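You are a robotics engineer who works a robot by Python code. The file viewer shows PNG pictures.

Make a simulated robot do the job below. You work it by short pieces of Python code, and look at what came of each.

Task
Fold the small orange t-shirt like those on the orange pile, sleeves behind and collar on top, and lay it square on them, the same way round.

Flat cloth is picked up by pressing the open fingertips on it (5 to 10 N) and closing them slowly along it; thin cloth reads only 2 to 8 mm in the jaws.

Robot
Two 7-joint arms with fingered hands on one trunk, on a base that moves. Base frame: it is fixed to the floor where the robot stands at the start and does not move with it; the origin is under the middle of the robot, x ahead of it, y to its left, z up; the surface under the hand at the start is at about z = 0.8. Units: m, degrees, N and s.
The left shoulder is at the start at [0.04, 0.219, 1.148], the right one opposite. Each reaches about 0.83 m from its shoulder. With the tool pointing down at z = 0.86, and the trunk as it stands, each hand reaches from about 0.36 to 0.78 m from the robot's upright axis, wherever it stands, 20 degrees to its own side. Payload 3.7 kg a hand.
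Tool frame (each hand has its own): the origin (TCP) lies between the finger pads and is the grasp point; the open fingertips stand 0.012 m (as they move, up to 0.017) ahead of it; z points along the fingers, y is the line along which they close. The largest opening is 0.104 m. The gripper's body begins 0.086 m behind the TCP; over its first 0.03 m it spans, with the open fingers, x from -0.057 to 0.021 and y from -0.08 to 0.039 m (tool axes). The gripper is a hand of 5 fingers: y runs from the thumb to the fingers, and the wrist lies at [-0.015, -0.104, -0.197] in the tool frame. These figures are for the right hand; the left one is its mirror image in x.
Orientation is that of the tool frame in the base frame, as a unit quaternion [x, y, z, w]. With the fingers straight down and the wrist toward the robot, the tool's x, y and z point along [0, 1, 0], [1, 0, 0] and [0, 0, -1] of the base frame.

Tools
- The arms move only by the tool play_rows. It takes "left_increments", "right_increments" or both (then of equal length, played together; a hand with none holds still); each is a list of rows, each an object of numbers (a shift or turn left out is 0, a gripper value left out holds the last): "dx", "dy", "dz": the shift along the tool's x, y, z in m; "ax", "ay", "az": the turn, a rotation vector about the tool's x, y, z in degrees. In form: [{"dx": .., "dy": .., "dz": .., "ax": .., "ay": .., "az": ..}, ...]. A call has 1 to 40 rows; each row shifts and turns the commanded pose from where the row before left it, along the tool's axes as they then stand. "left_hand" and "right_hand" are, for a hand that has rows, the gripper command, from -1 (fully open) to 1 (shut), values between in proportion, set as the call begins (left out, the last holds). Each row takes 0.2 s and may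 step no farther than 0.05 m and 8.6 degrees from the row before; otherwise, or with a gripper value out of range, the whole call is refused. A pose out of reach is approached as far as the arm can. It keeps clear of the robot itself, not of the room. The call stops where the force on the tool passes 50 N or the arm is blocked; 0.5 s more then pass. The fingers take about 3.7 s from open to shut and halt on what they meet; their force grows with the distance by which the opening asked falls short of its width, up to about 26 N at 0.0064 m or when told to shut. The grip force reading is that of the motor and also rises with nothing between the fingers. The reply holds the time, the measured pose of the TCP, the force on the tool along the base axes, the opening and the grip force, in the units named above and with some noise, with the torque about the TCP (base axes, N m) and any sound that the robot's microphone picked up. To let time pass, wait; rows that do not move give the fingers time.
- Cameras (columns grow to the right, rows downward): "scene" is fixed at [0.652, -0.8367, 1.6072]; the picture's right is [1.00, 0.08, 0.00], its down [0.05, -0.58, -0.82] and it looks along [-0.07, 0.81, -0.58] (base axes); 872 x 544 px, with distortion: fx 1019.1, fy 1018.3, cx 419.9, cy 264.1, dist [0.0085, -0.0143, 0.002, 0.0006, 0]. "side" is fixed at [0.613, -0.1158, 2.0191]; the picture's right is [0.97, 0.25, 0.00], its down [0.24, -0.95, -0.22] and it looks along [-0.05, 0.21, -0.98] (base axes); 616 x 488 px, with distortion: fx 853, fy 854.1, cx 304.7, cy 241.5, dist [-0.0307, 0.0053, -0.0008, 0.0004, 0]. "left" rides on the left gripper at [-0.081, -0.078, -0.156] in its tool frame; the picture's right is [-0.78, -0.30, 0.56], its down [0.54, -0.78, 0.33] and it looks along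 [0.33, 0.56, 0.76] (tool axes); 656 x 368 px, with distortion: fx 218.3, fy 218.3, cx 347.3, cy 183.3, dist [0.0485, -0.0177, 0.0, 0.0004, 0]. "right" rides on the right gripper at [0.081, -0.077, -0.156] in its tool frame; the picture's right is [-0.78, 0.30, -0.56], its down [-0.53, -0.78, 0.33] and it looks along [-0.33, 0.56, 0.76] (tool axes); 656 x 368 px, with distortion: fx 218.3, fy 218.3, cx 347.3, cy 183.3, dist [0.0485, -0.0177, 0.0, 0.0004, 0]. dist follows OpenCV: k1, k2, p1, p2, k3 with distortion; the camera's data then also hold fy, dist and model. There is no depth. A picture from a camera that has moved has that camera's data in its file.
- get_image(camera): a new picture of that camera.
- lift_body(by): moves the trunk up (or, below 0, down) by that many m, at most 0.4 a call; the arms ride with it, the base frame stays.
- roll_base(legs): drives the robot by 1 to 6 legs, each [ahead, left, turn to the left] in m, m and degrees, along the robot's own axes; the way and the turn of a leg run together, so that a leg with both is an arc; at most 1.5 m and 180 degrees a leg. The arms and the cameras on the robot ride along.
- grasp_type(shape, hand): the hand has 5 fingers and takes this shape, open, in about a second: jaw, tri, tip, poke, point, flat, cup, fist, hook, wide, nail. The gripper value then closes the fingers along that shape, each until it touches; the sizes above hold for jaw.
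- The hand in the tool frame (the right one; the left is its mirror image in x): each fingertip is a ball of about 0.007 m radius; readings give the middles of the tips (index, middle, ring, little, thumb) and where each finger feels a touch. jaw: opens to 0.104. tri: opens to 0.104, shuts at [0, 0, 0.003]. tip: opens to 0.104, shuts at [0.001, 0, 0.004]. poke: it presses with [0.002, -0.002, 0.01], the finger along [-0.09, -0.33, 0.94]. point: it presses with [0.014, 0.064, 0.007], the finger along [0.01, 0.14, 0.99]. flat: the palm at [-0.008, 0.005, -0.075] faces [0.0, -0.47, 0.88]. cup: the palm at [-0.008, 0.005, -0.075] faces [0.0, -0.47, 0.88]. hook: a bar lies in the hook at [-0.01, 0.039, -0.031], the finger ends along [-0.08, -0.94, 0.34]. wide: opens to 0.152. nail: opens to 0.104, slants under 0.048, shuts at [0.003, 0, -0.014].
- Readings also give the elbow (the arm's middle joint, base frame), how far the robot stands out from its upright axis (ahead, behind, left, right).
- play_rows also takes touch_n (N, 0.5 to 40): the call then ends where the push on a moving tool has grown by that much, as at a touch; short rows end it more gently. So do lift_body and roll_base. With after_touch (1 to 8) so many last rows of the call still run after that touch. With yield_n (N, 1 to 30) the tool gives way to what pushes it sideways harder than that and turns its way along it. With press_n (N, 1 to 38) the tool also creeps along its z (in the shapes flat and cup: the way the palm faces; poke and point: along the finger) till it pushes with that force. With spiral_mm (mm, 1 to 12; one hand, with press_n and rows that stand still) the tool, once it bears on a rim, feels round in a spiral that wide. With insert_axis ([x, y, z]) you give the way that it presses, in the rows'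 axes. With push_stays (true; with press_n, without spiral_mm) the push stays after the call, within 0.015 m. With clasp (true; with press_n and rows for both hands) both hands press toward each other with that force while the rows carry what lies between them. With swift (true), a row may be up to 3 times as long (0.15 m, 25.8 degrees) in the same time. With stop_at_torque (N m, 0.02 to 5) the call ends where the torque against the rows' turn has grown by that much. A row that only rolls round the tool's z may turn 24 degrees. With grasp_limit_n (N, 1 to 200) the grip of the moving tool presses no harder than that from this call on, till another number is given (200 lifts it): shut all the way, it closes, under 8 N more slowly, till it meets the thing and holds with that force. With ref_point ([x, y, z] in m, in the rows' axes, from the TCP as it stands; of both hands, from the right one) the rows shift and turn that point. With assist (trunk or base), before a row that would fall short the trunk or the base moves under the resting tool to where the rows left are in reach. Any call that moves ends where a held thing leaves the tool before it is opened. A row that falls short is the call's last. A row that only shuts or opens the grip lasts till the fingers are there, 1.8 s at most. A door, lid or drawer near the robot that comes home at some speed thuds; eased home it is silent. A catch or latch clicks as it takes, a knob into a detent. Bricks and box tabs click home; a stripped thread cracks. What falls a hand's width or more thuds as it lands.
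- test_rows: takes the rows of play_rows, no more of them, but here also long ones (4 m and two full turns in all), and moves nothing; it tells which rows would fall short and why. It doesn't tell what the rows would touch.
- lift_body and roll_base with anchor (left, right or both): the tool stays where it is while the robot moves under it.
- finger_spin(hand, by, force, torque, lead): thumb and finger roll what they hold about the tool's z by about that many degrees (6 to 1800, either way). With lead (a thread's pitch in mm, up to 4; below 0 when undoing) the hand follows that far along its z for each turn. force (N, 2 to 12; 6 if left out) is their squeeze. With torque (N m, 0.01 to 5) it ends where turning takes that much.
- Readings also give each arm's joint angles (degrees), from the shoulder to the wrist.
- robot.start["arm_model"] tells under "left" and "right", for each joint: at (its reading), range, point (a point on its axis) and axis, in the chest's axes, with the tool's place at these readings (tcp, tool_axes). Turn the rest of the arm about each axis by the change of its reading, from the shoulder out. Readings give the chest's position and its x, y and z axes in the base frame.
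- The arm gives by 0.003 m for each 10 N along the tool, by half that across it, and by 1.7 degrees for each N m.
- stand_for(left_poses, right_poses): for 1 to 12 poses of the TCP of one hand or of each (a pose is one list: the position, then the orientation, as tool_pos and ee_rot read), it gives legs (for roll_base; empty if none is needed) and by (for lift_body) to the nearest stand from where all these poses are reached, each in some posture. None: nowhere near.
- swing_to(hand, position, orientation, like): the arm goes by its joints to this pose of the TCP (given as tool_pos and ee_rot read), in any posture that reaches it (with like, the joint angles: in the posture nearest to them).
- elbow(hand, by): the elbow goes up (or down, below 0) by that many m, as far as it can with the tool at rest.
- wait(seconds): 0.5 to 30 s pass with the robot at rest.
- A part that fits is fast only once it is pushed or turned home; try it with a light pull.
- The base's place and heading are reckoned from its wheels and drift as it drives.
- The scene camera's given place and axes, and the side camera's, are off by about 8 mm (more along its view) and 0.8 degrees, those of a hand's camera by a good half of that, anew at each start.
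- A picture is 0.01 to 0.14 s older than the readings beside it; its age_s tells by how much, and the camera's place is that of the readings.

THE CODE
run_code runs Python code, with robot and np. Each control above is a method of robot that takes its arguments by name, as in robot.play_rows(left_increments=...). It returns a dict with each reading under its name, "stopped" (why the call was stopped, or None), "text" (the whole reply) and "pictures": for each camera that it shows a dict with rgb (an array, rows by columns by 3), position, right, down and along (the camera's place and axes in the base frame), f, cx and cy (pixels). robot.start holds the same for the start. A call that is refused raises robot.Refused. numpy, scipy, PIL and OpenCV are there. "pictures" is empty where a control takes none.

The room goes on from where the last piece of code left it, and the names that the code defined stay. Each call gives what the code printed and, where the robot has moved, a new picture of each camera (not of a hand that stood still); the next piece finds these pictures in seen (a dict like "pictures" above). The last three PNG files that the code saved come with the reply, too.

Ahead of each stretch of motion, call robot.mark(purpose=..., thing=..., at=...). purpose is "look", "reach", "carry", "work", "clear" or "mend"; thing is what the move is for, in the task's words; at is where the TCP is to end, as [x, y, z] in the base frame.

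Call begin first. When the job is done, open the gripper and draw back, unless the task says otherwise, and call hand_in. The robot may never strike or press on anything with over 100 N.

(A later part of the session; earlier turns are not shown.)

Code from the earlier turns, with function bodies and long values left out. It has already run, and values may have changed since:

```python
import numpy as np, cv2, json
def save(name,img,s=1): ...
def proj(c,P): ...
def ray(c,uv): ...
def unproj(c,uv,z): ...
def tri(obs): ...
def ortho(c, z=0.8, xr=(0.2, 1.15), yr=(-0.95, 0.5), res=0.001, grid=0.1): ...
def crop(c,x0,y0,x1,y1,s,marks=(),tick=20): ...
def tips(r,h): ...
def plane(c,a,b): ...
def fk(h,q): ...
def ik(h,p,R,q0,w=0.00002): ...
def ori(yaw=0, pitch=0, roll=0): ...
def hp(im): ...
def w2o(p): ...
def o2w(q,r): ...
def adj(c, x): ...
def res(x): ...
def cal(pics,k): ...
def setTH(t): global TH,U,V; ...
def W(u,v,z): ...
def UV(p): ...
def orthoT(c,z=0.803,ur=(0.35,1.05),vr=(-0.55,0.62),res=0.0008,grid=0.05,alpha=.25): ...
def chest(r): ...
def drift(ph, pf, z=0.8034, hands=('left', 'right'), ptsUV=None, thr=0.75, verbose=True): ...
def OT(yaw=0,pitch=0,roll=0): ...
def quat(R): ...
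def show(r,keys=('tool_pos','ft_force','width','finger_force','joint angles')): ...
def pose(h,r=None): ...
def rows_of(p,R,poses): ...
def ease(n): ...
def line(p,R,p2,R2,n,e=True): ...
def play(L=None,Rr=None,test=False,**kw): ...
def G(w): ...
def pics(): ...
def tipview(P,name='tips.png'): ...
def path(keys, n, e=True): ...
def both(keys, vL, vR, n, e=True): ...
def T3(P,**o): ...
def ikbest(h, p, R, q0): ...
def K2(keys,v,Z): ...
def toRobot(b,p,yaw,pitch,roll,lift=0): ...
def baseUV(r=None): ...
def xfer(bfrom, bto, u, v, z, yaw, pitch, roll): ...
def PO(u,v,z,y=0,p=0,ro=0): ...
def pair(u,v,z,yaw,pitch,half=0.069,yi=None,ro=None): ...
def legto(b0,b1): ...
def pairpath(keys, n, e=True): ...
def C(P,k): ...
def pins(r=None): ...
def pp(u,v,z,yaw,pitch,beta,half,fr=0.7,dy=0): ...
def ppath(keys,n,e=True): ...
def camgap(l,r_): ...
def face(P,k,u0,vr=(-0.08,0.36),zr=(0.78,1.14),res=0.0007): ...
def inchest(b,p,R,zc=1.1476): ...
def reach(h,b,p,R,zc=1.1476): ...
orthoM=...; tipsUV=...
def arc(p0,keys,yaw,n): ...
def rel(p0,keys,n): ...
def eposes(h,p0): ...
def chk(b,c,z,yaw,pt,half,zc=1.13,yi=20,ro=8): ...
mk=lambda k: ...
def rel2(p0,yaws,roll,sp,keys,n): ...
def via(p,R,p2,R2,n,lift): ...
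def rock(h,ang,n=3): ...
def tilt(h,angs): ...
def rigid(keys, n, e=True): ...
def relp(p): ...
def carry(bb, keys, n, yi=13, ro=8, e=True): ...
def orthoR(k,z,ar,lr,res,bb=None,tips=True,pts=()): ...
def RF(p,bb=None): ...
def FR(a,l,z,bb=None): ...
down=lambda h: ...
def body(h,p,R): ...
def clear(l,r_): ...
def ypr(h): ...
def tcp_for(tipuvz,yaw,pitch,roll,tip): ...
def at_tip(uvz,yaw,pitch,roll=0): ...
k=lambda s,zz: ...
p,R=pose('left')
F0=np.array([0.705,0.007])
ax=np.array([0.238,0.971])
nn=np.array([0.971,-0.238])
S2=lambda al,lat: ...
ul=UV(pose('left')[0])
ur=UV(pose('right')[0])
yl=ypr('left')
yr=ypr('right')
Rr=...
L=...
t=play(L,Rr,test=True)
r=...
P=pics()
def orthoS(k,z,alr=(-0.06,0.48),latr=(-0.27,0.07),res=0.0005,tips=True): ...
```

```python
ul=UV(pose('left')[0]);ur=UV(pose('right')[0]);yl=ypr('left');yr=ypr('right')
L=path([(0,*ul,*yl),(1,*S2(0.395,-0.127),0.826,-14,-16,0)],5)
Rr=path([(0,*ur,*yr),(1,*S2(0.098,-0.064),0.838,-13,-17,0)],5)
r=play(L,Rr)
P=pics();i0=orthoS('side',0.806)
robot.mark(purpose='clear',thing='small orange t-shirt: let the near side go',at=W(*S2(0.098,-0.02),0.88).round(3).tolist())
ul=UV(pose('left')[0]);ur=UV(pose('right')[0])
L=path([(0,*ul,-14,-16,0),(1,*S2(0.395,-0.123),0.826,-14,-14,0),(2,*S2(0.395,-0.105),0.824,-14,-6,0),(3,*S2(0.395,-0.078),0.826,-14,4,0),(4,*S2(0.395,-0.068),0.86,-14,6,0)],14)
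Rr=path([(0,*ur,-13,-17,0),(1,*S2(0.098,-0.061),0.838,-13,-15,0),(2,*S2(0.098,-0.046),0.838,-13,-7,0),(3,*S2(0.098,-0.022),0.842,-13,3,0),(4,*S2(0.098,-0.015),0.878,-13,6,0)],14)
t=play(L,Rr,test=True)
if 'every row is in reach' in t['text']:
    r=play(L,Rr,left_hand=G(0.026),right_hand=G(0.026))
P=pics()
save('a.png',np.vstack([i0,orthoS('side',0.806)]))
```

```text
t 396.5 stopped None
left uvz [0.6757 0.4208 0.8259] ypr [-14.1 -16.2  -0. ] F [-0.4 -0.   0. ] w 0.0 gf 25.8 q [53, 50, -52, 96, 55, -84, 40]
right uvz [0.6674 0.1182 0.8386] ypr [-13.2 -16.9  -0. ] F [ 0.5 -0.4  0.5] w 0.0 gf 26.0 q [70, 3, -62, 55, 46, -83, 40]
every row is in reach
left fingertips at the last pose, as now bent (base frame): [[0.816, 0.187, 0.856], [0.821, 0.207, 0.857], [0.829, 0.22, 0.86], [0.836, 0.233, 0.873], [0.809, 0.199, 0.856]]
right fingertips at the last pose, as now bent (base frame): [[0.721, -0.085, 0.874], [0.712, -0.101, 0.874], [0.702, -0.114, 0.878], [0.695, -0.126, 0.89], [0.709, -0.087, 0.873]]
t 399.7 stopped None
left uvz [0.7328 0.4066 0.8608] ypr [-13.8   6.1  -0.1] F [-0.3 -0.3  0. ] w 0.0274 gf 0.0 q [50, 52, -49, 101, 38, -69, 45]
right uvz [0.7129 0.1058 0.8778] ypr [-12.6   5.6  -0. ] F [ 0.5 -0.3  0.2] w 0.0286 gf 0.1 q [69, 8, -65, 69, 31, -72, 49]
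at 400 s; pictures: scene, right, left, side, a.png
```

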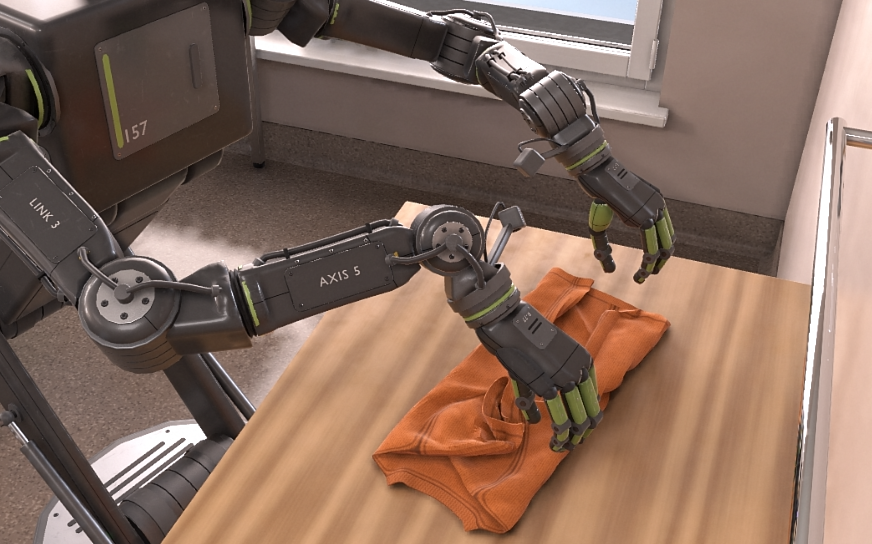

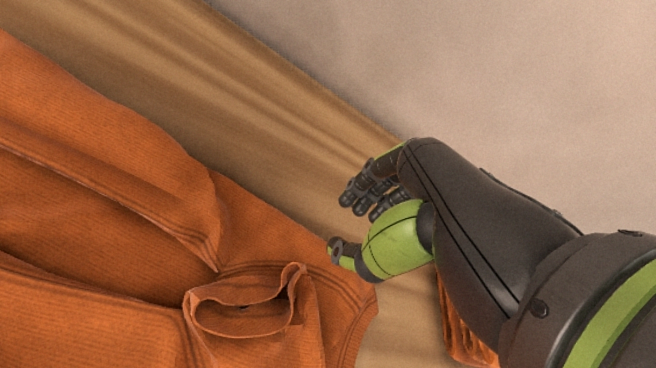

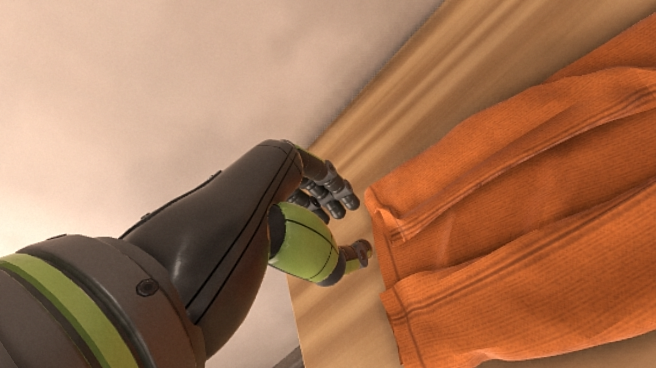

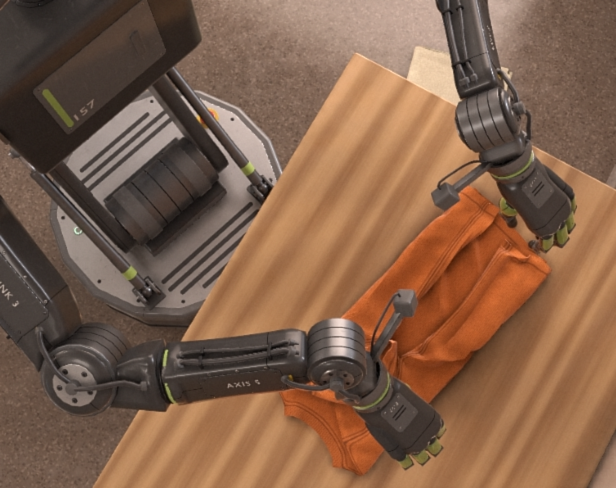

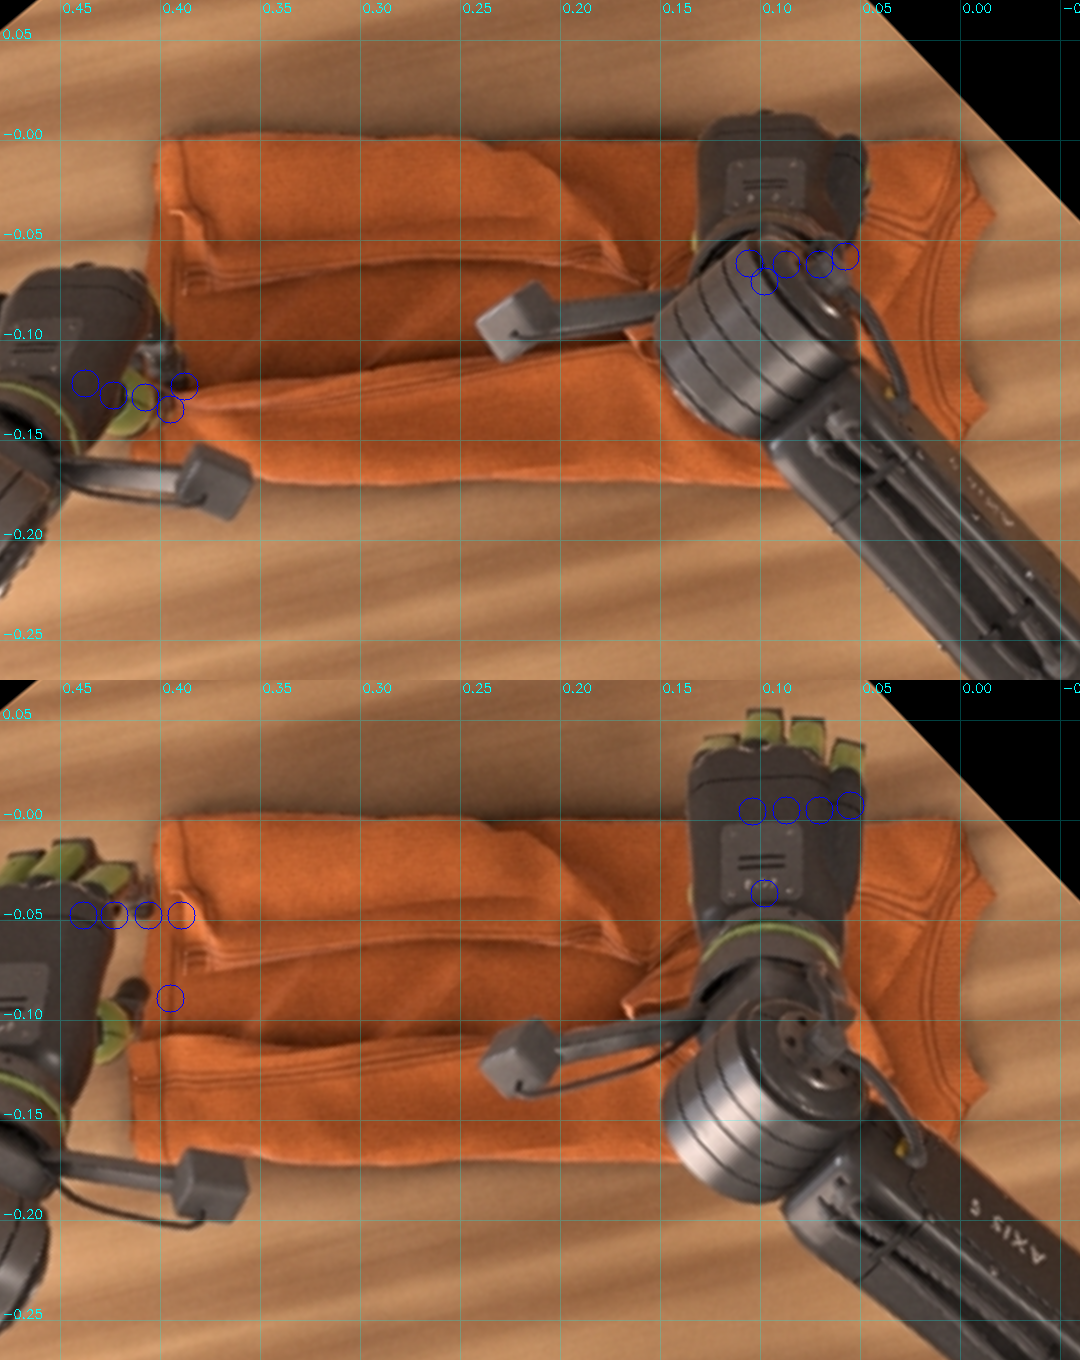

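```python
save('a.png',np.hstack([orthoS('right',0.81,(-0.04,0.26),(-0.20,0.03),0.0004),orthoS('scene',0.81,(-0.04,0.26),(-0.20,0.03),0.0004)]))
save('b.png',np.hstack([crop(P['scene'],400,350,560,500,5),crop(P['right'],170,218,330,368,5)]))
```

```text
at 400 s; pictures: a.png, b.png
```

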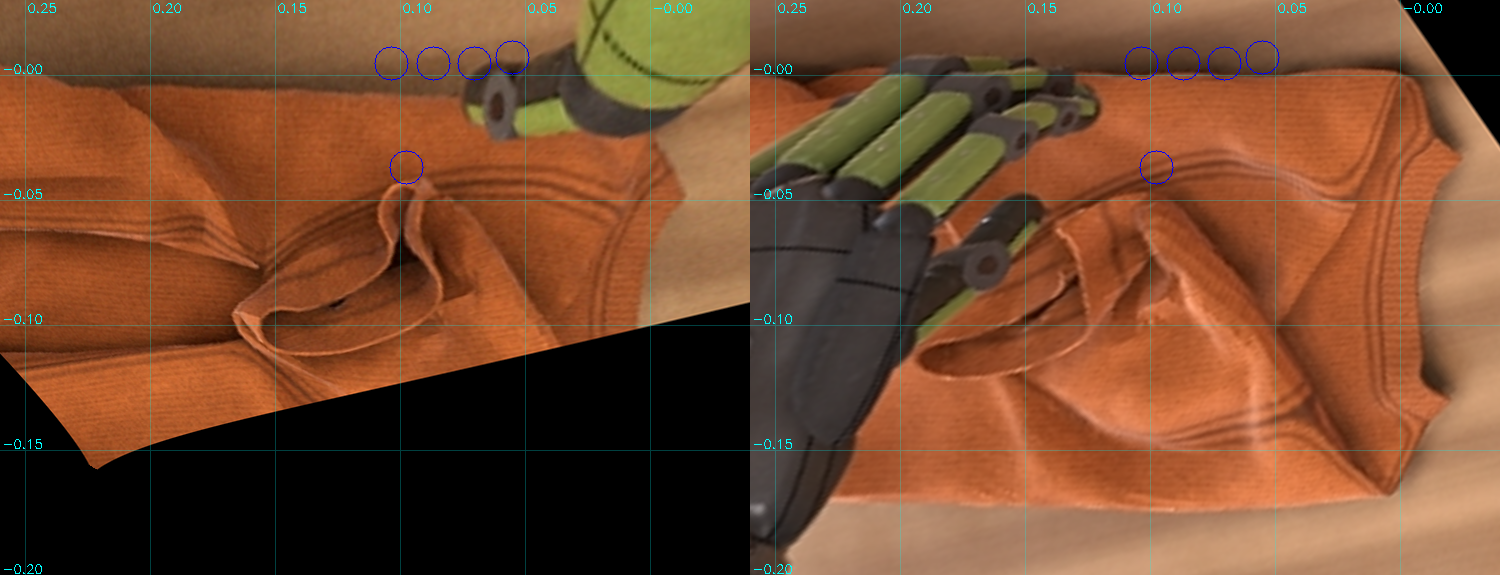

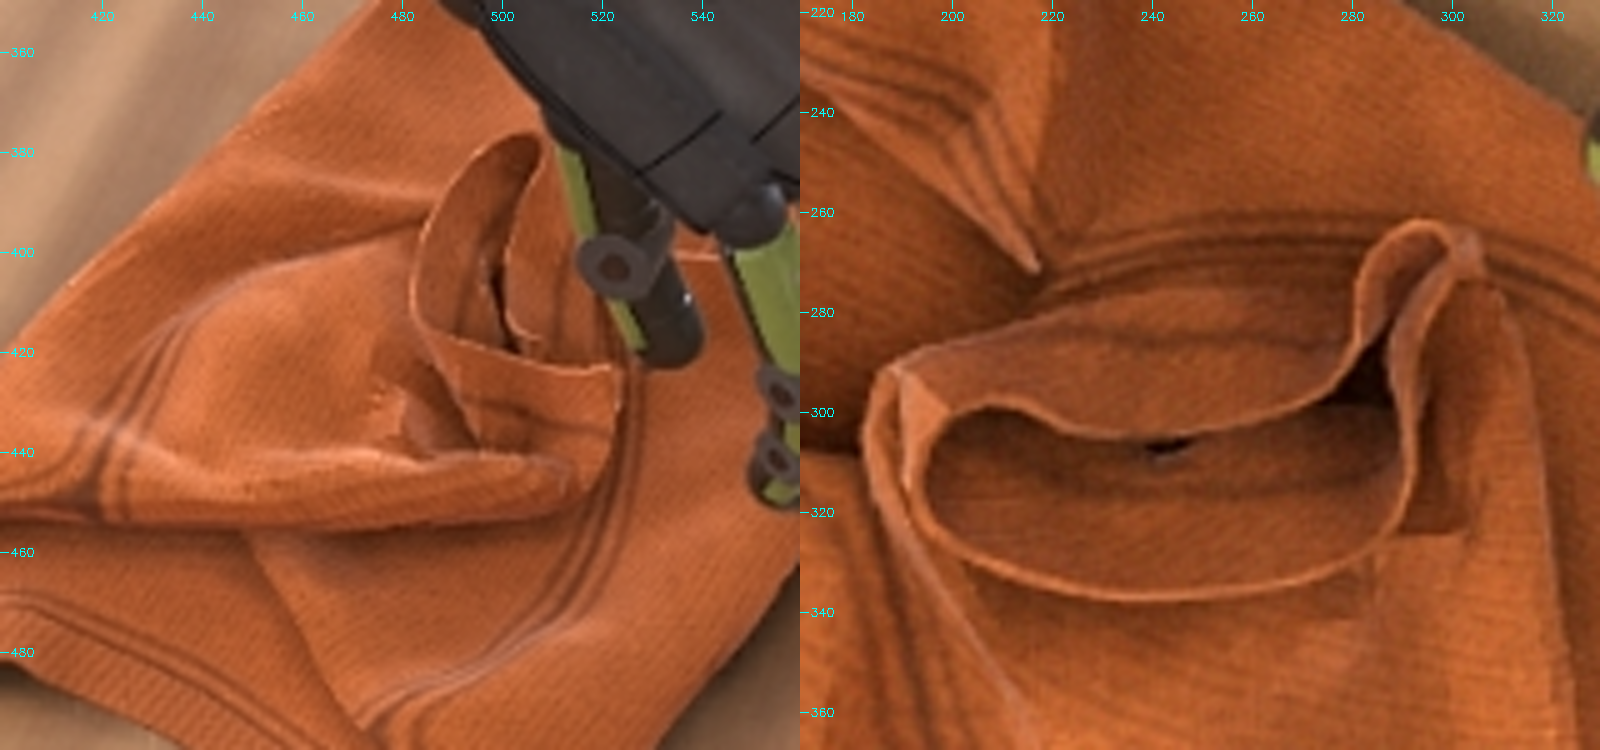

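```python
ur=UV(pose('right')[0]);yr=ypr('right')
robot.mark(purpose='work',thing='small orange t-shirt: smooth the cuffs flat',at=W(*S2(0.138,-0.095),0.822).round(3).tolist())
Rr=path([(0,*ur,*yr),(1.6,*S2(0.13,-0.135),0.875,-14,4,0),(2.3,*S2(0.138,-0.158),0.85,-14,4,0),(2.9,*S2(0.138,-0.150),0.833,-14,4,0),(3.3,*S2(0.138,-0.142),0.8235,-14,4,0)],13)
print([round(clear(pose('left'),b),3) for b in Rr])
t=play(Rr=Rr,test=True)
if 'every row is in reach' in t['text']:
    r=play(Rr=Rr,right_hand=G(0.015))
P=pics()
save('a.png',np.hstack([orthoS('right',0.81,(-0.04,0.26),(-0.20,0.03),0.0004),orthoS('scene',0.81,(-0.04,0.26),(-0.20,0.03),0.0004)]))
```

```text
[np.float64(0.084), np.float64(0.074), np.float64(0.067), np.float64(0.063), np.float64(0.062), np.float64(0.065), np.float64(0.068), np.float64(0.072), np.float64(0.073), np.float64(0.071), np.float64(0.069), np.float64(0.068), np.float64(0.067)]
every row is in reach
right fingertips at the last pose, as now bent (base frame): [[0.646, 0.003, 0.821], [0.638, -0.011, 0.821], [0.629, -0.026, 0.825], [0.623, -0.04, 0.837], [0.607, 0.019, 0.819]]
t 402.8 stopped None
left uvz [0.7329 0.4065 0.8605] ypr [-13.8   6.1  -0.1] F [-0.4 -0.1  0.1] w 0.0274 gf 0.0 q [50, 52, -49, 101, 38, -69, 45]
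right uvz [0.6008 0.176  0.8232] ypr [-14.3   4.1   0.2] F [ 0.4 -0.4  1.1] w 0.0148 gf 0.0 q [59, 12, -72, 95, 22, -87, 68]
at 403 s; pictures: scene, right, side, a.png
```

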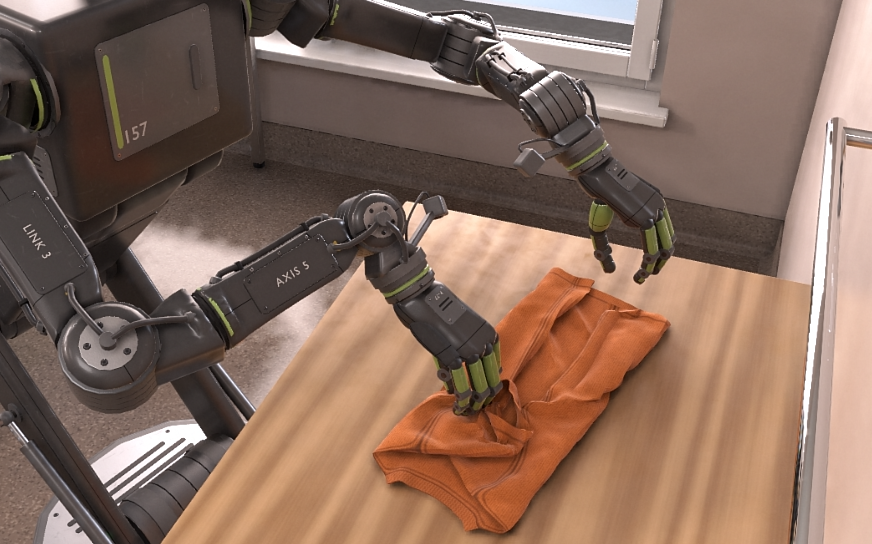

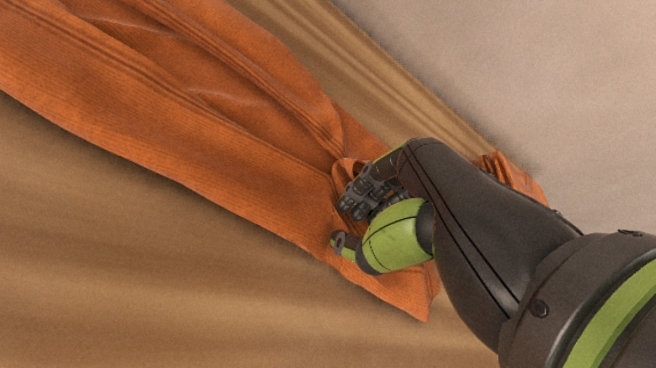

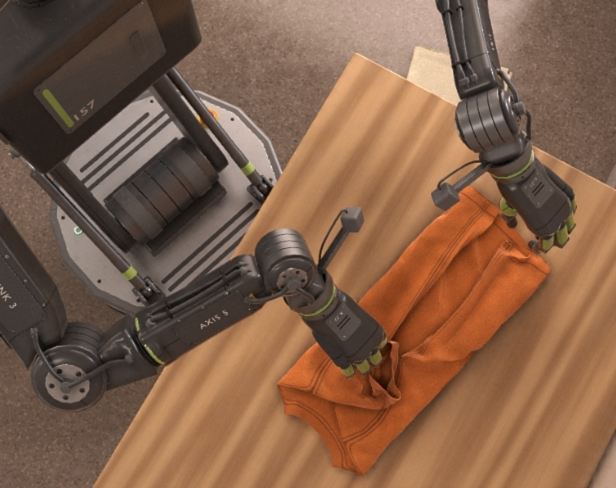

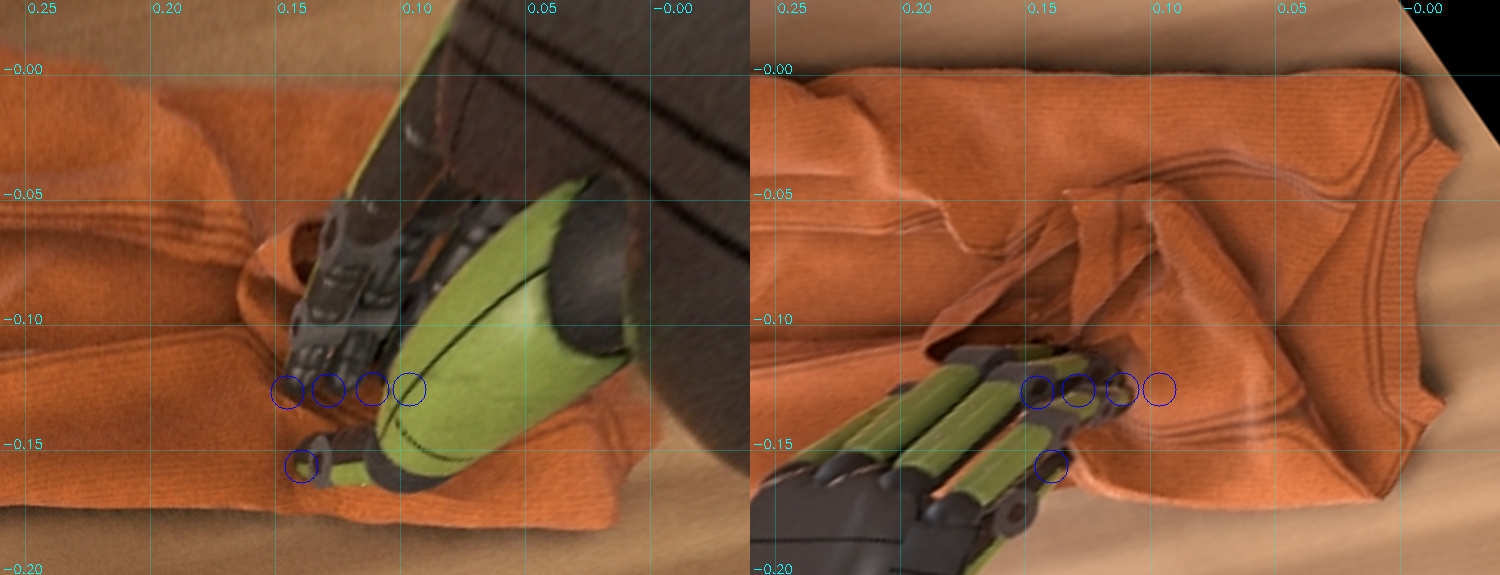

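```python
r=robot.play_rows(right_increments=[{}]*4,press_n=3,insert_axis=down('right'));show(r)
p,R=pose('right');th0=tipsUV('right')[4]
Rr=line(p,R,p+W(*(0.042*nn),0.0028),R,16,e=False)
r=play(Rr=Rr,right_hand=-1,press_n=3,insert_axis=down('right'));print(th0,tipsUV('right'))
P=pics()
save('a.png',np.hstack([orthoS('right',0.81,(-0.04,0.26),(-0.20,0.03),0.0004),orthoS('scene',0.81,(-0.04,0.26),(-0.20,0.03),0.0004)]))
```

```text
t 405.0 stopped None
left uvz [0.7328 0.4064 0.8605] ypr [-13.8   6.1  -0.1] F [-0.4 -0.   0.2] w 0.0274 gf 0.1 q [50, 52, -49, 101, 38, -69, 45]
right uvz [0.6004 0.1747 0.8211] ypr [-14.4   4.2   0.1] F [ 0.5 -0.2  0.8] w 0.0138 gf 4.7 q [59, 12, -72, 95, 21, -86, 68]
t 408.6 stopped None
left uvz [0.7328 0.4065 0.8606] ypr [-13.8   6.1  -0.1] F [-0.3  0.   0.2] w 0.0274 gf 0.1 q [50, 52, -49, 101, 38, -69, 45]
right uvz [0.6403 0.1649 0.8174] ypr [-14.4   4.2   0.1] F [-0.1 -0.1  1.6] w 0.0989 gf 0.1 q [60, 9, -71, 85, 22, -80, 64]
[0.59663638 0.17683355 0.82119582] [[0.69812521 0.15622498 0.81884035]
 [0.69442608 0.13941931 0.81734847]
 [0.69105882 0.12344725 0.82118058]
 [0.68368146 0.10878815 0.84014727]
 [0.58206544 0.17992252 0.81181433]]
at 409 s; pictures: scene, right, side, a.png
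```

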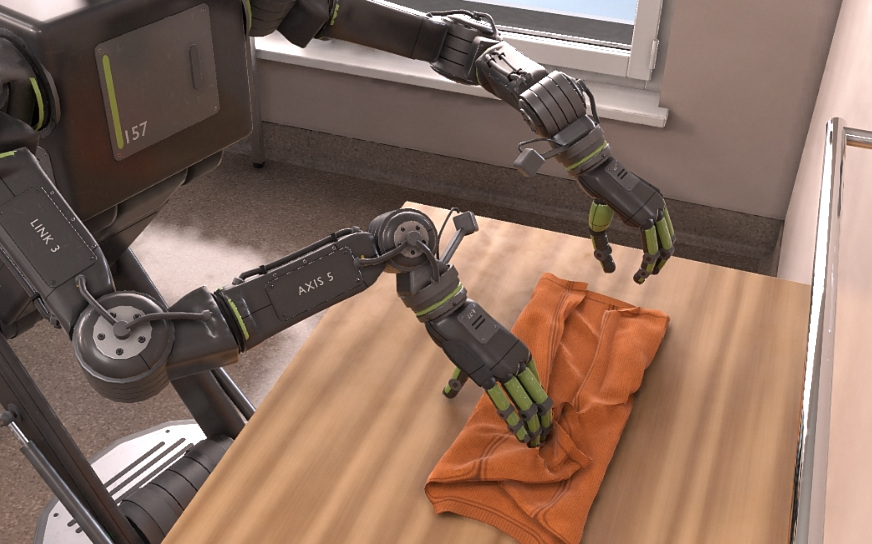

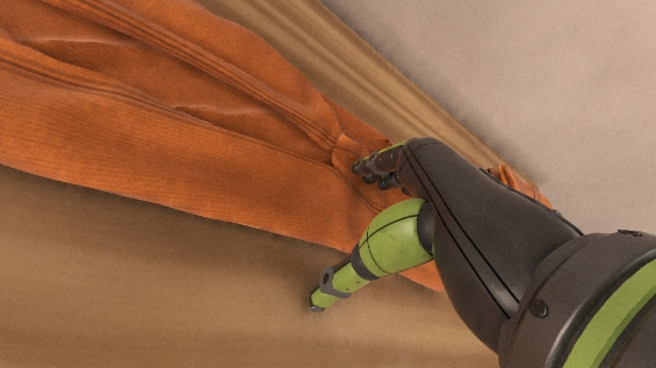

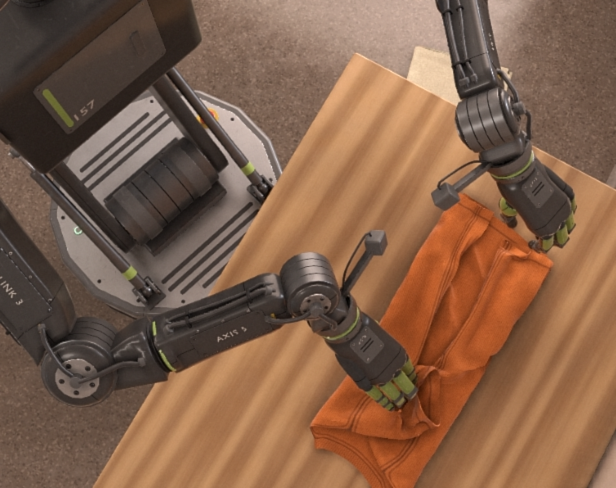

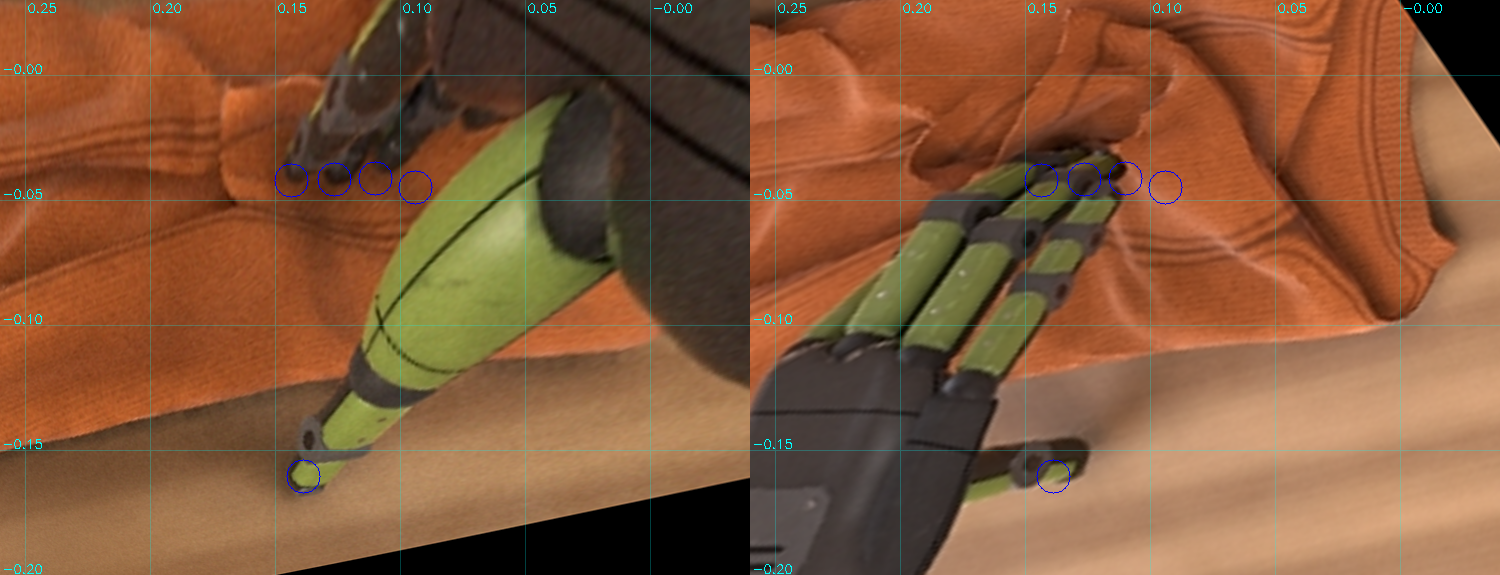

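```python
ur=UV(pose('right')[0]);yr=ypr('right')
robot.mark(purpose='mend',thing='small orange t-shirt: press the cuffs flat',at=W(ur[0],ur[1],0.87).round(3).tolist())
Rr=path([(0,*ur,*yr),(1,ur[0]+0.002,ur[1],0.85,-14,2,0),(2,ur[0]+0.015,ur[1]-0.01,0.875,-12,-2,0)],6)
r=play(Rr=Rr,right_hand=G(0.07))
P=pics()
save('a.png',orthoM('side',0.806,(0.52,0.88),(-0.05,0.50),0.0005))
save('b.png',np.hstack([crop(P['scene'],420,350,640,544,4),crop(P['right'],230,100,424,294,4)]))
```

```text
t 410.4 stopped None
left uvz [0.7329 0.4063 0.8606] ypr [-13.8   6.1  -0.1] F [-0.4 -0.1  0.2] w 0.0274 gf 0.0 q [50, 52, -49, 101, 38, -69, 45]
right uvz [0.6564 0.1549 0.8748] ypr [-11.7  -1.7   0.2] F [ 0.3 -0.   0.5] w 0.0684 gf 0.0 q [67, 7, -65, 79, 34, -84, 54]
at 410 s; pictures: scene, right, side, a.png, b.png
```

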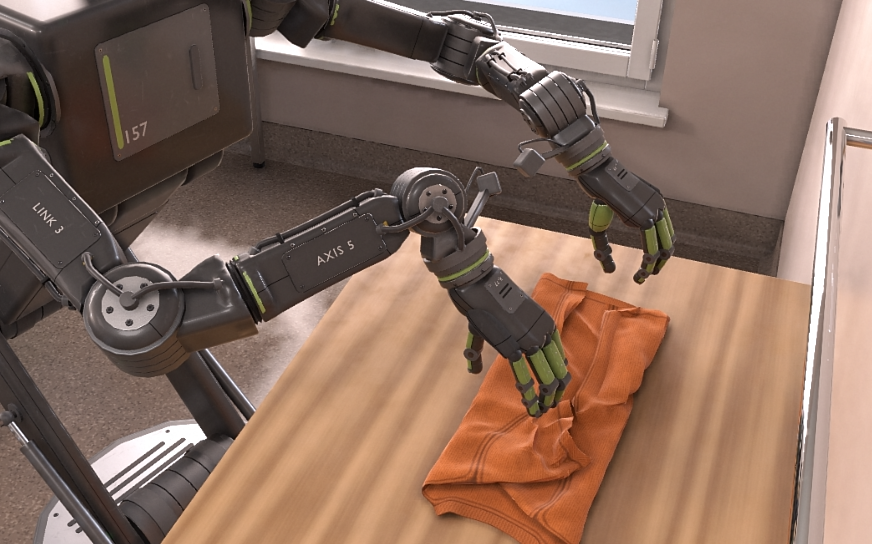

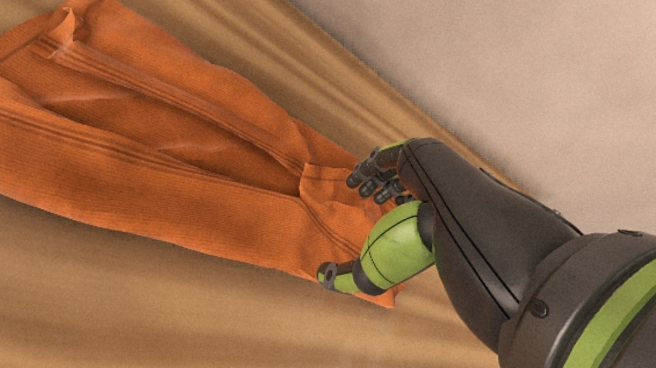

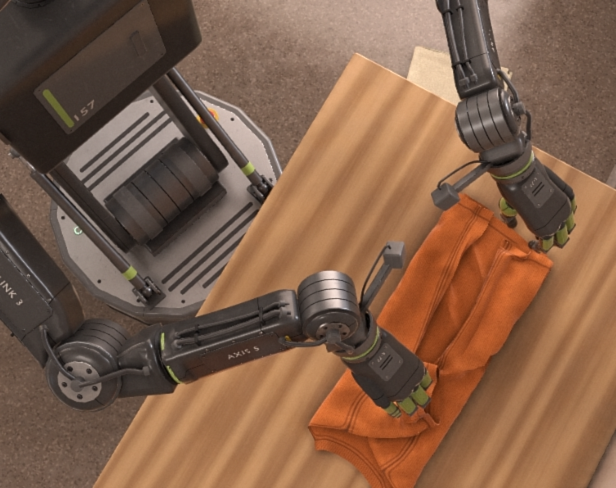

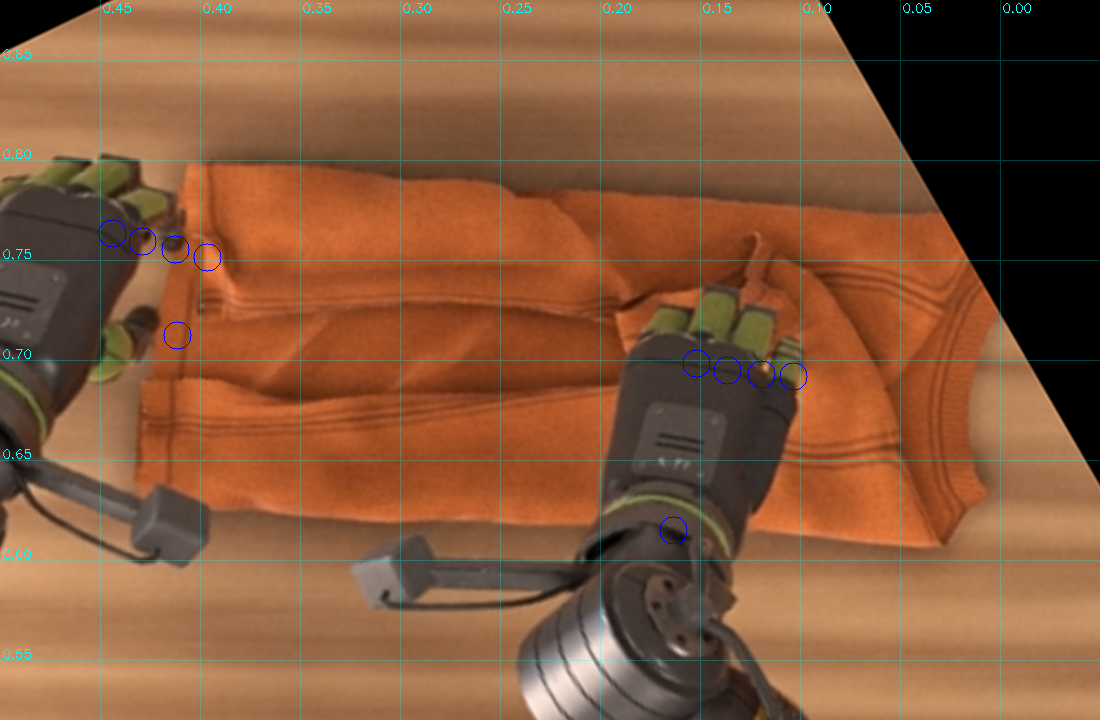

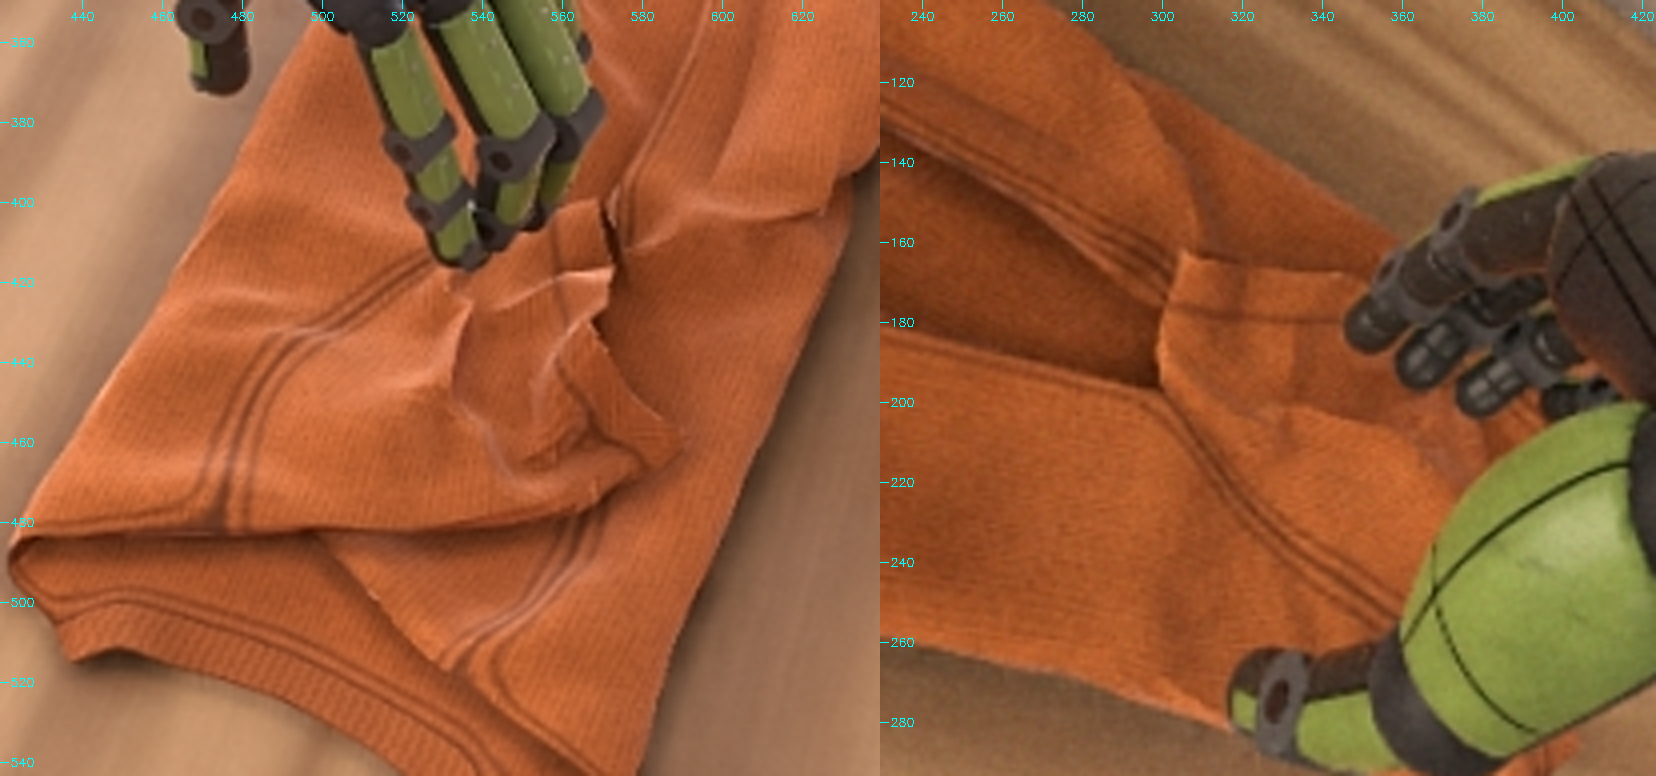

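```python
axd=86.0;a=np.array([np.cos(np.radians(axd)),np.sin(np.radians(axd))]);hem=np.array([0.715,0.405]);end=hem-0.345*a;sh=hem-0.35*a
for hd in (40,46,52,58):
    for dv in (0.27,0.31,0.35):
        b=(0.21,hem[1]-dv,hd);s=chk(b,hem,0.815,axd,0,0.055,1.13,22,8)
        b2=(b[0]-0.215*a[0],b[1]-0.215*a[1],hd);s2=chk(b2,end,0.84,axd,18,0.055,1.13,22,8);s3=chk(b2,sh,0.82,axd,8,0.064,1.13,16,8)
        print(hd,dv,s,s2,s3)
```

```text
40 0.27 [(0.0, -1, 80, -96), (0.0, 22, 48, -78)] [(0.011, -19, 77, -111), (0.0, 48, 83, -70)] [(0.002, -19, 75, -110), (0.0, 49, 81, -70)]
40 0.31 [(0.0, 2, 80, -93), (0.0, 13, 33, -77)] [(0.0, -19, 77, -102), (0.0, 44, 79, -68)] [(0.0, -16, 78, -100), (0.0, 42, 76, -71)]
40 0.35 [(0.0, 6, 78, -89), (0.006, 2, 7, -71)] [(0.0, -14, 80, -100), (0.0, 39, 74, -66)] [(0.0, -10, 81, -100), (0.0, 37, 71, -70)]
46 0.27 [(0.0, -8, 74, -92), (0.0, 32, 59, -77)] [(0.031, -19, 81, -107), (0.0, 55, 88, -69)] [(0.023, -19, 79, -106), (0.0, 59, 86, -65)]
46 0.31 [(0.0, -4, 73, -89), (0.0, 25, 48, -76)] [(0.011, -19, 77, -107), (0.0, 50, 85, -68)] [(0.003, -19, 74, -105), (0.0, 52, 82, -66)]
46 0.35 [(0.0, -1, 71, -85), (0.0, 15, 31, -75)] [(0.0, -19, 75, -100), (0.0, 44, 80, -69)] [(0.0, -15, 76, -100), (0.0, 46, 77, -68)]
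52 0.27 [(0.0, -15, 68, -88), (0.0, 42, 67, -75)] [(0.05, -19, 84, -102), (0.0, 72, 92, -54)] [(0.042, -19, 82, -101), (0.0, 72, 91, -55)]
52 0.31 [(0.0, -11, 66, -85), (0.0, 35, 58, -75)] [(0.031, -19, 80, -102), (0.0, 60, 89, -61)] [(0.024, -19, 78, -101), (0.0, 60, 88, -63)]
52 0.35 [(0.0, -9, 64, -81), (0.0, 27, 46, -75)] [(0.013, -19, 75, -100), (0.0, 52, 86, -66)] [(0.006, -19, 73, -99), (0.0, 55, 83, -64)]
58 0.27 [(0.005, -19, 63, -80), (0.0, 52, 74, -72)] [(0.067, -19, 87, -96), (0.0, 90, 96, -41)] [(0.06, -19, 85, -96), (0.0, 88, 95, -41)]
58 0.31 [(0.0, -19, 59, -80), (0.0, 45, 66, -73)] [(0.05, -19, 83, -96), (0.0, 84, 94, -41)] [(0.043, -19, 81, -95), (0.0, 81, 92, -44)]
58 0.35 [(0.0, -17, 55, -76), (0.0, 38, 56, -74)] [(0.033, -19, 79, -95), (0.0, 48, 90, -74)] [(0.027, -19, 76, -94), (0.0, 67, 88, -55)]
at 410 s; pictures: none, as the robot has not moved
```

```python
ur=UV(pose('right')[0]);yr=ypr('right')
tip=np.array([-0.003,0.042,0.004]);a=np.array([0.648,0.112]);d=np.array([-0.99,0.12])
k=lambda s,zz:tcp_for((*(a+s*d),zz),-6,-8,0,tip)
robot.mark(purpose='mend',thing='small orange t-shirt: turn the strip back',at=W(*k(0.075,0.817)).round(3).tolist())
Rr=path([(0,*ur,*yr),(1,*k(0,0.85),-6,-8,0),(1.8,*k(0,0.8195),-6,-8,0)],8)
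r=play(Rr=Rr)
r=robot.play_rows(right_increments=[{}]*3,press_n=2.5,insert_axis=down('right'));show(r)
p,R=pose('right')
r=play(Rr=line(p,R,p+W(*(0.075*d),0),OT(-16,-8,0),10),press_n=2.5,insert_axis=down('right'))
P=pics()
save('a.png',orthoM('side',0.806,(0.46,0.86),(-0.05,0.50),0.0005))
```

```text
t 412.5 stopped None
left uvz [0.7329 0.4065 0.8606] ypr [-13.8   6.1  -0.1] F [-0.6 -0.1  0.2] w 0.0274 gf 0.0 q [50, 52, -49, 101, 38, -69, 45]
right uvz [0.6067 0.1193 0.8297] ypr [-6.  -8.3  0.1] F [ 0.5 -0.1  1.2] w 0.0697 gf 0.2 q [62, 17, -65, 87, 40, -83, 47]
t 413.2 stopped None
left uvz [0.7328 0.4064 0.8606] ypr [-13.8   6.1  -0.1] F [-0.5  0.1  0.1] w 0.0274 gf 0.1 q [50, 52, -49, 101, 38, -69, 45]
right uvz [0.6071 0.1195 0.8289] ypr [-6.1 -8.1  0.1] F [ 0.5 -0.4  1.2] w 0.0697 gf 0.2 q [62, 17, -65, 87, 40, -83, 47]
t 415.6 stopped None
left uvz [0.7328 0.4065 0.8606] ypr [-13.8   6.1  -0.1] F [-0.4 -0.1  0. ] w 0.0274 gf 0.1 q [50, 52, -49, 101, 38, -69, 45]
right uvz [0.5326 0.1283 0.8249] ypr [-16.   -8.   -0.5] F [ 1.  -0.1  1.4] w 0.07 gf 0.0 q [56, 21, -66, 105, 34, -96, 65]
at 416 s; pictures: scene, right, side, a.png
```

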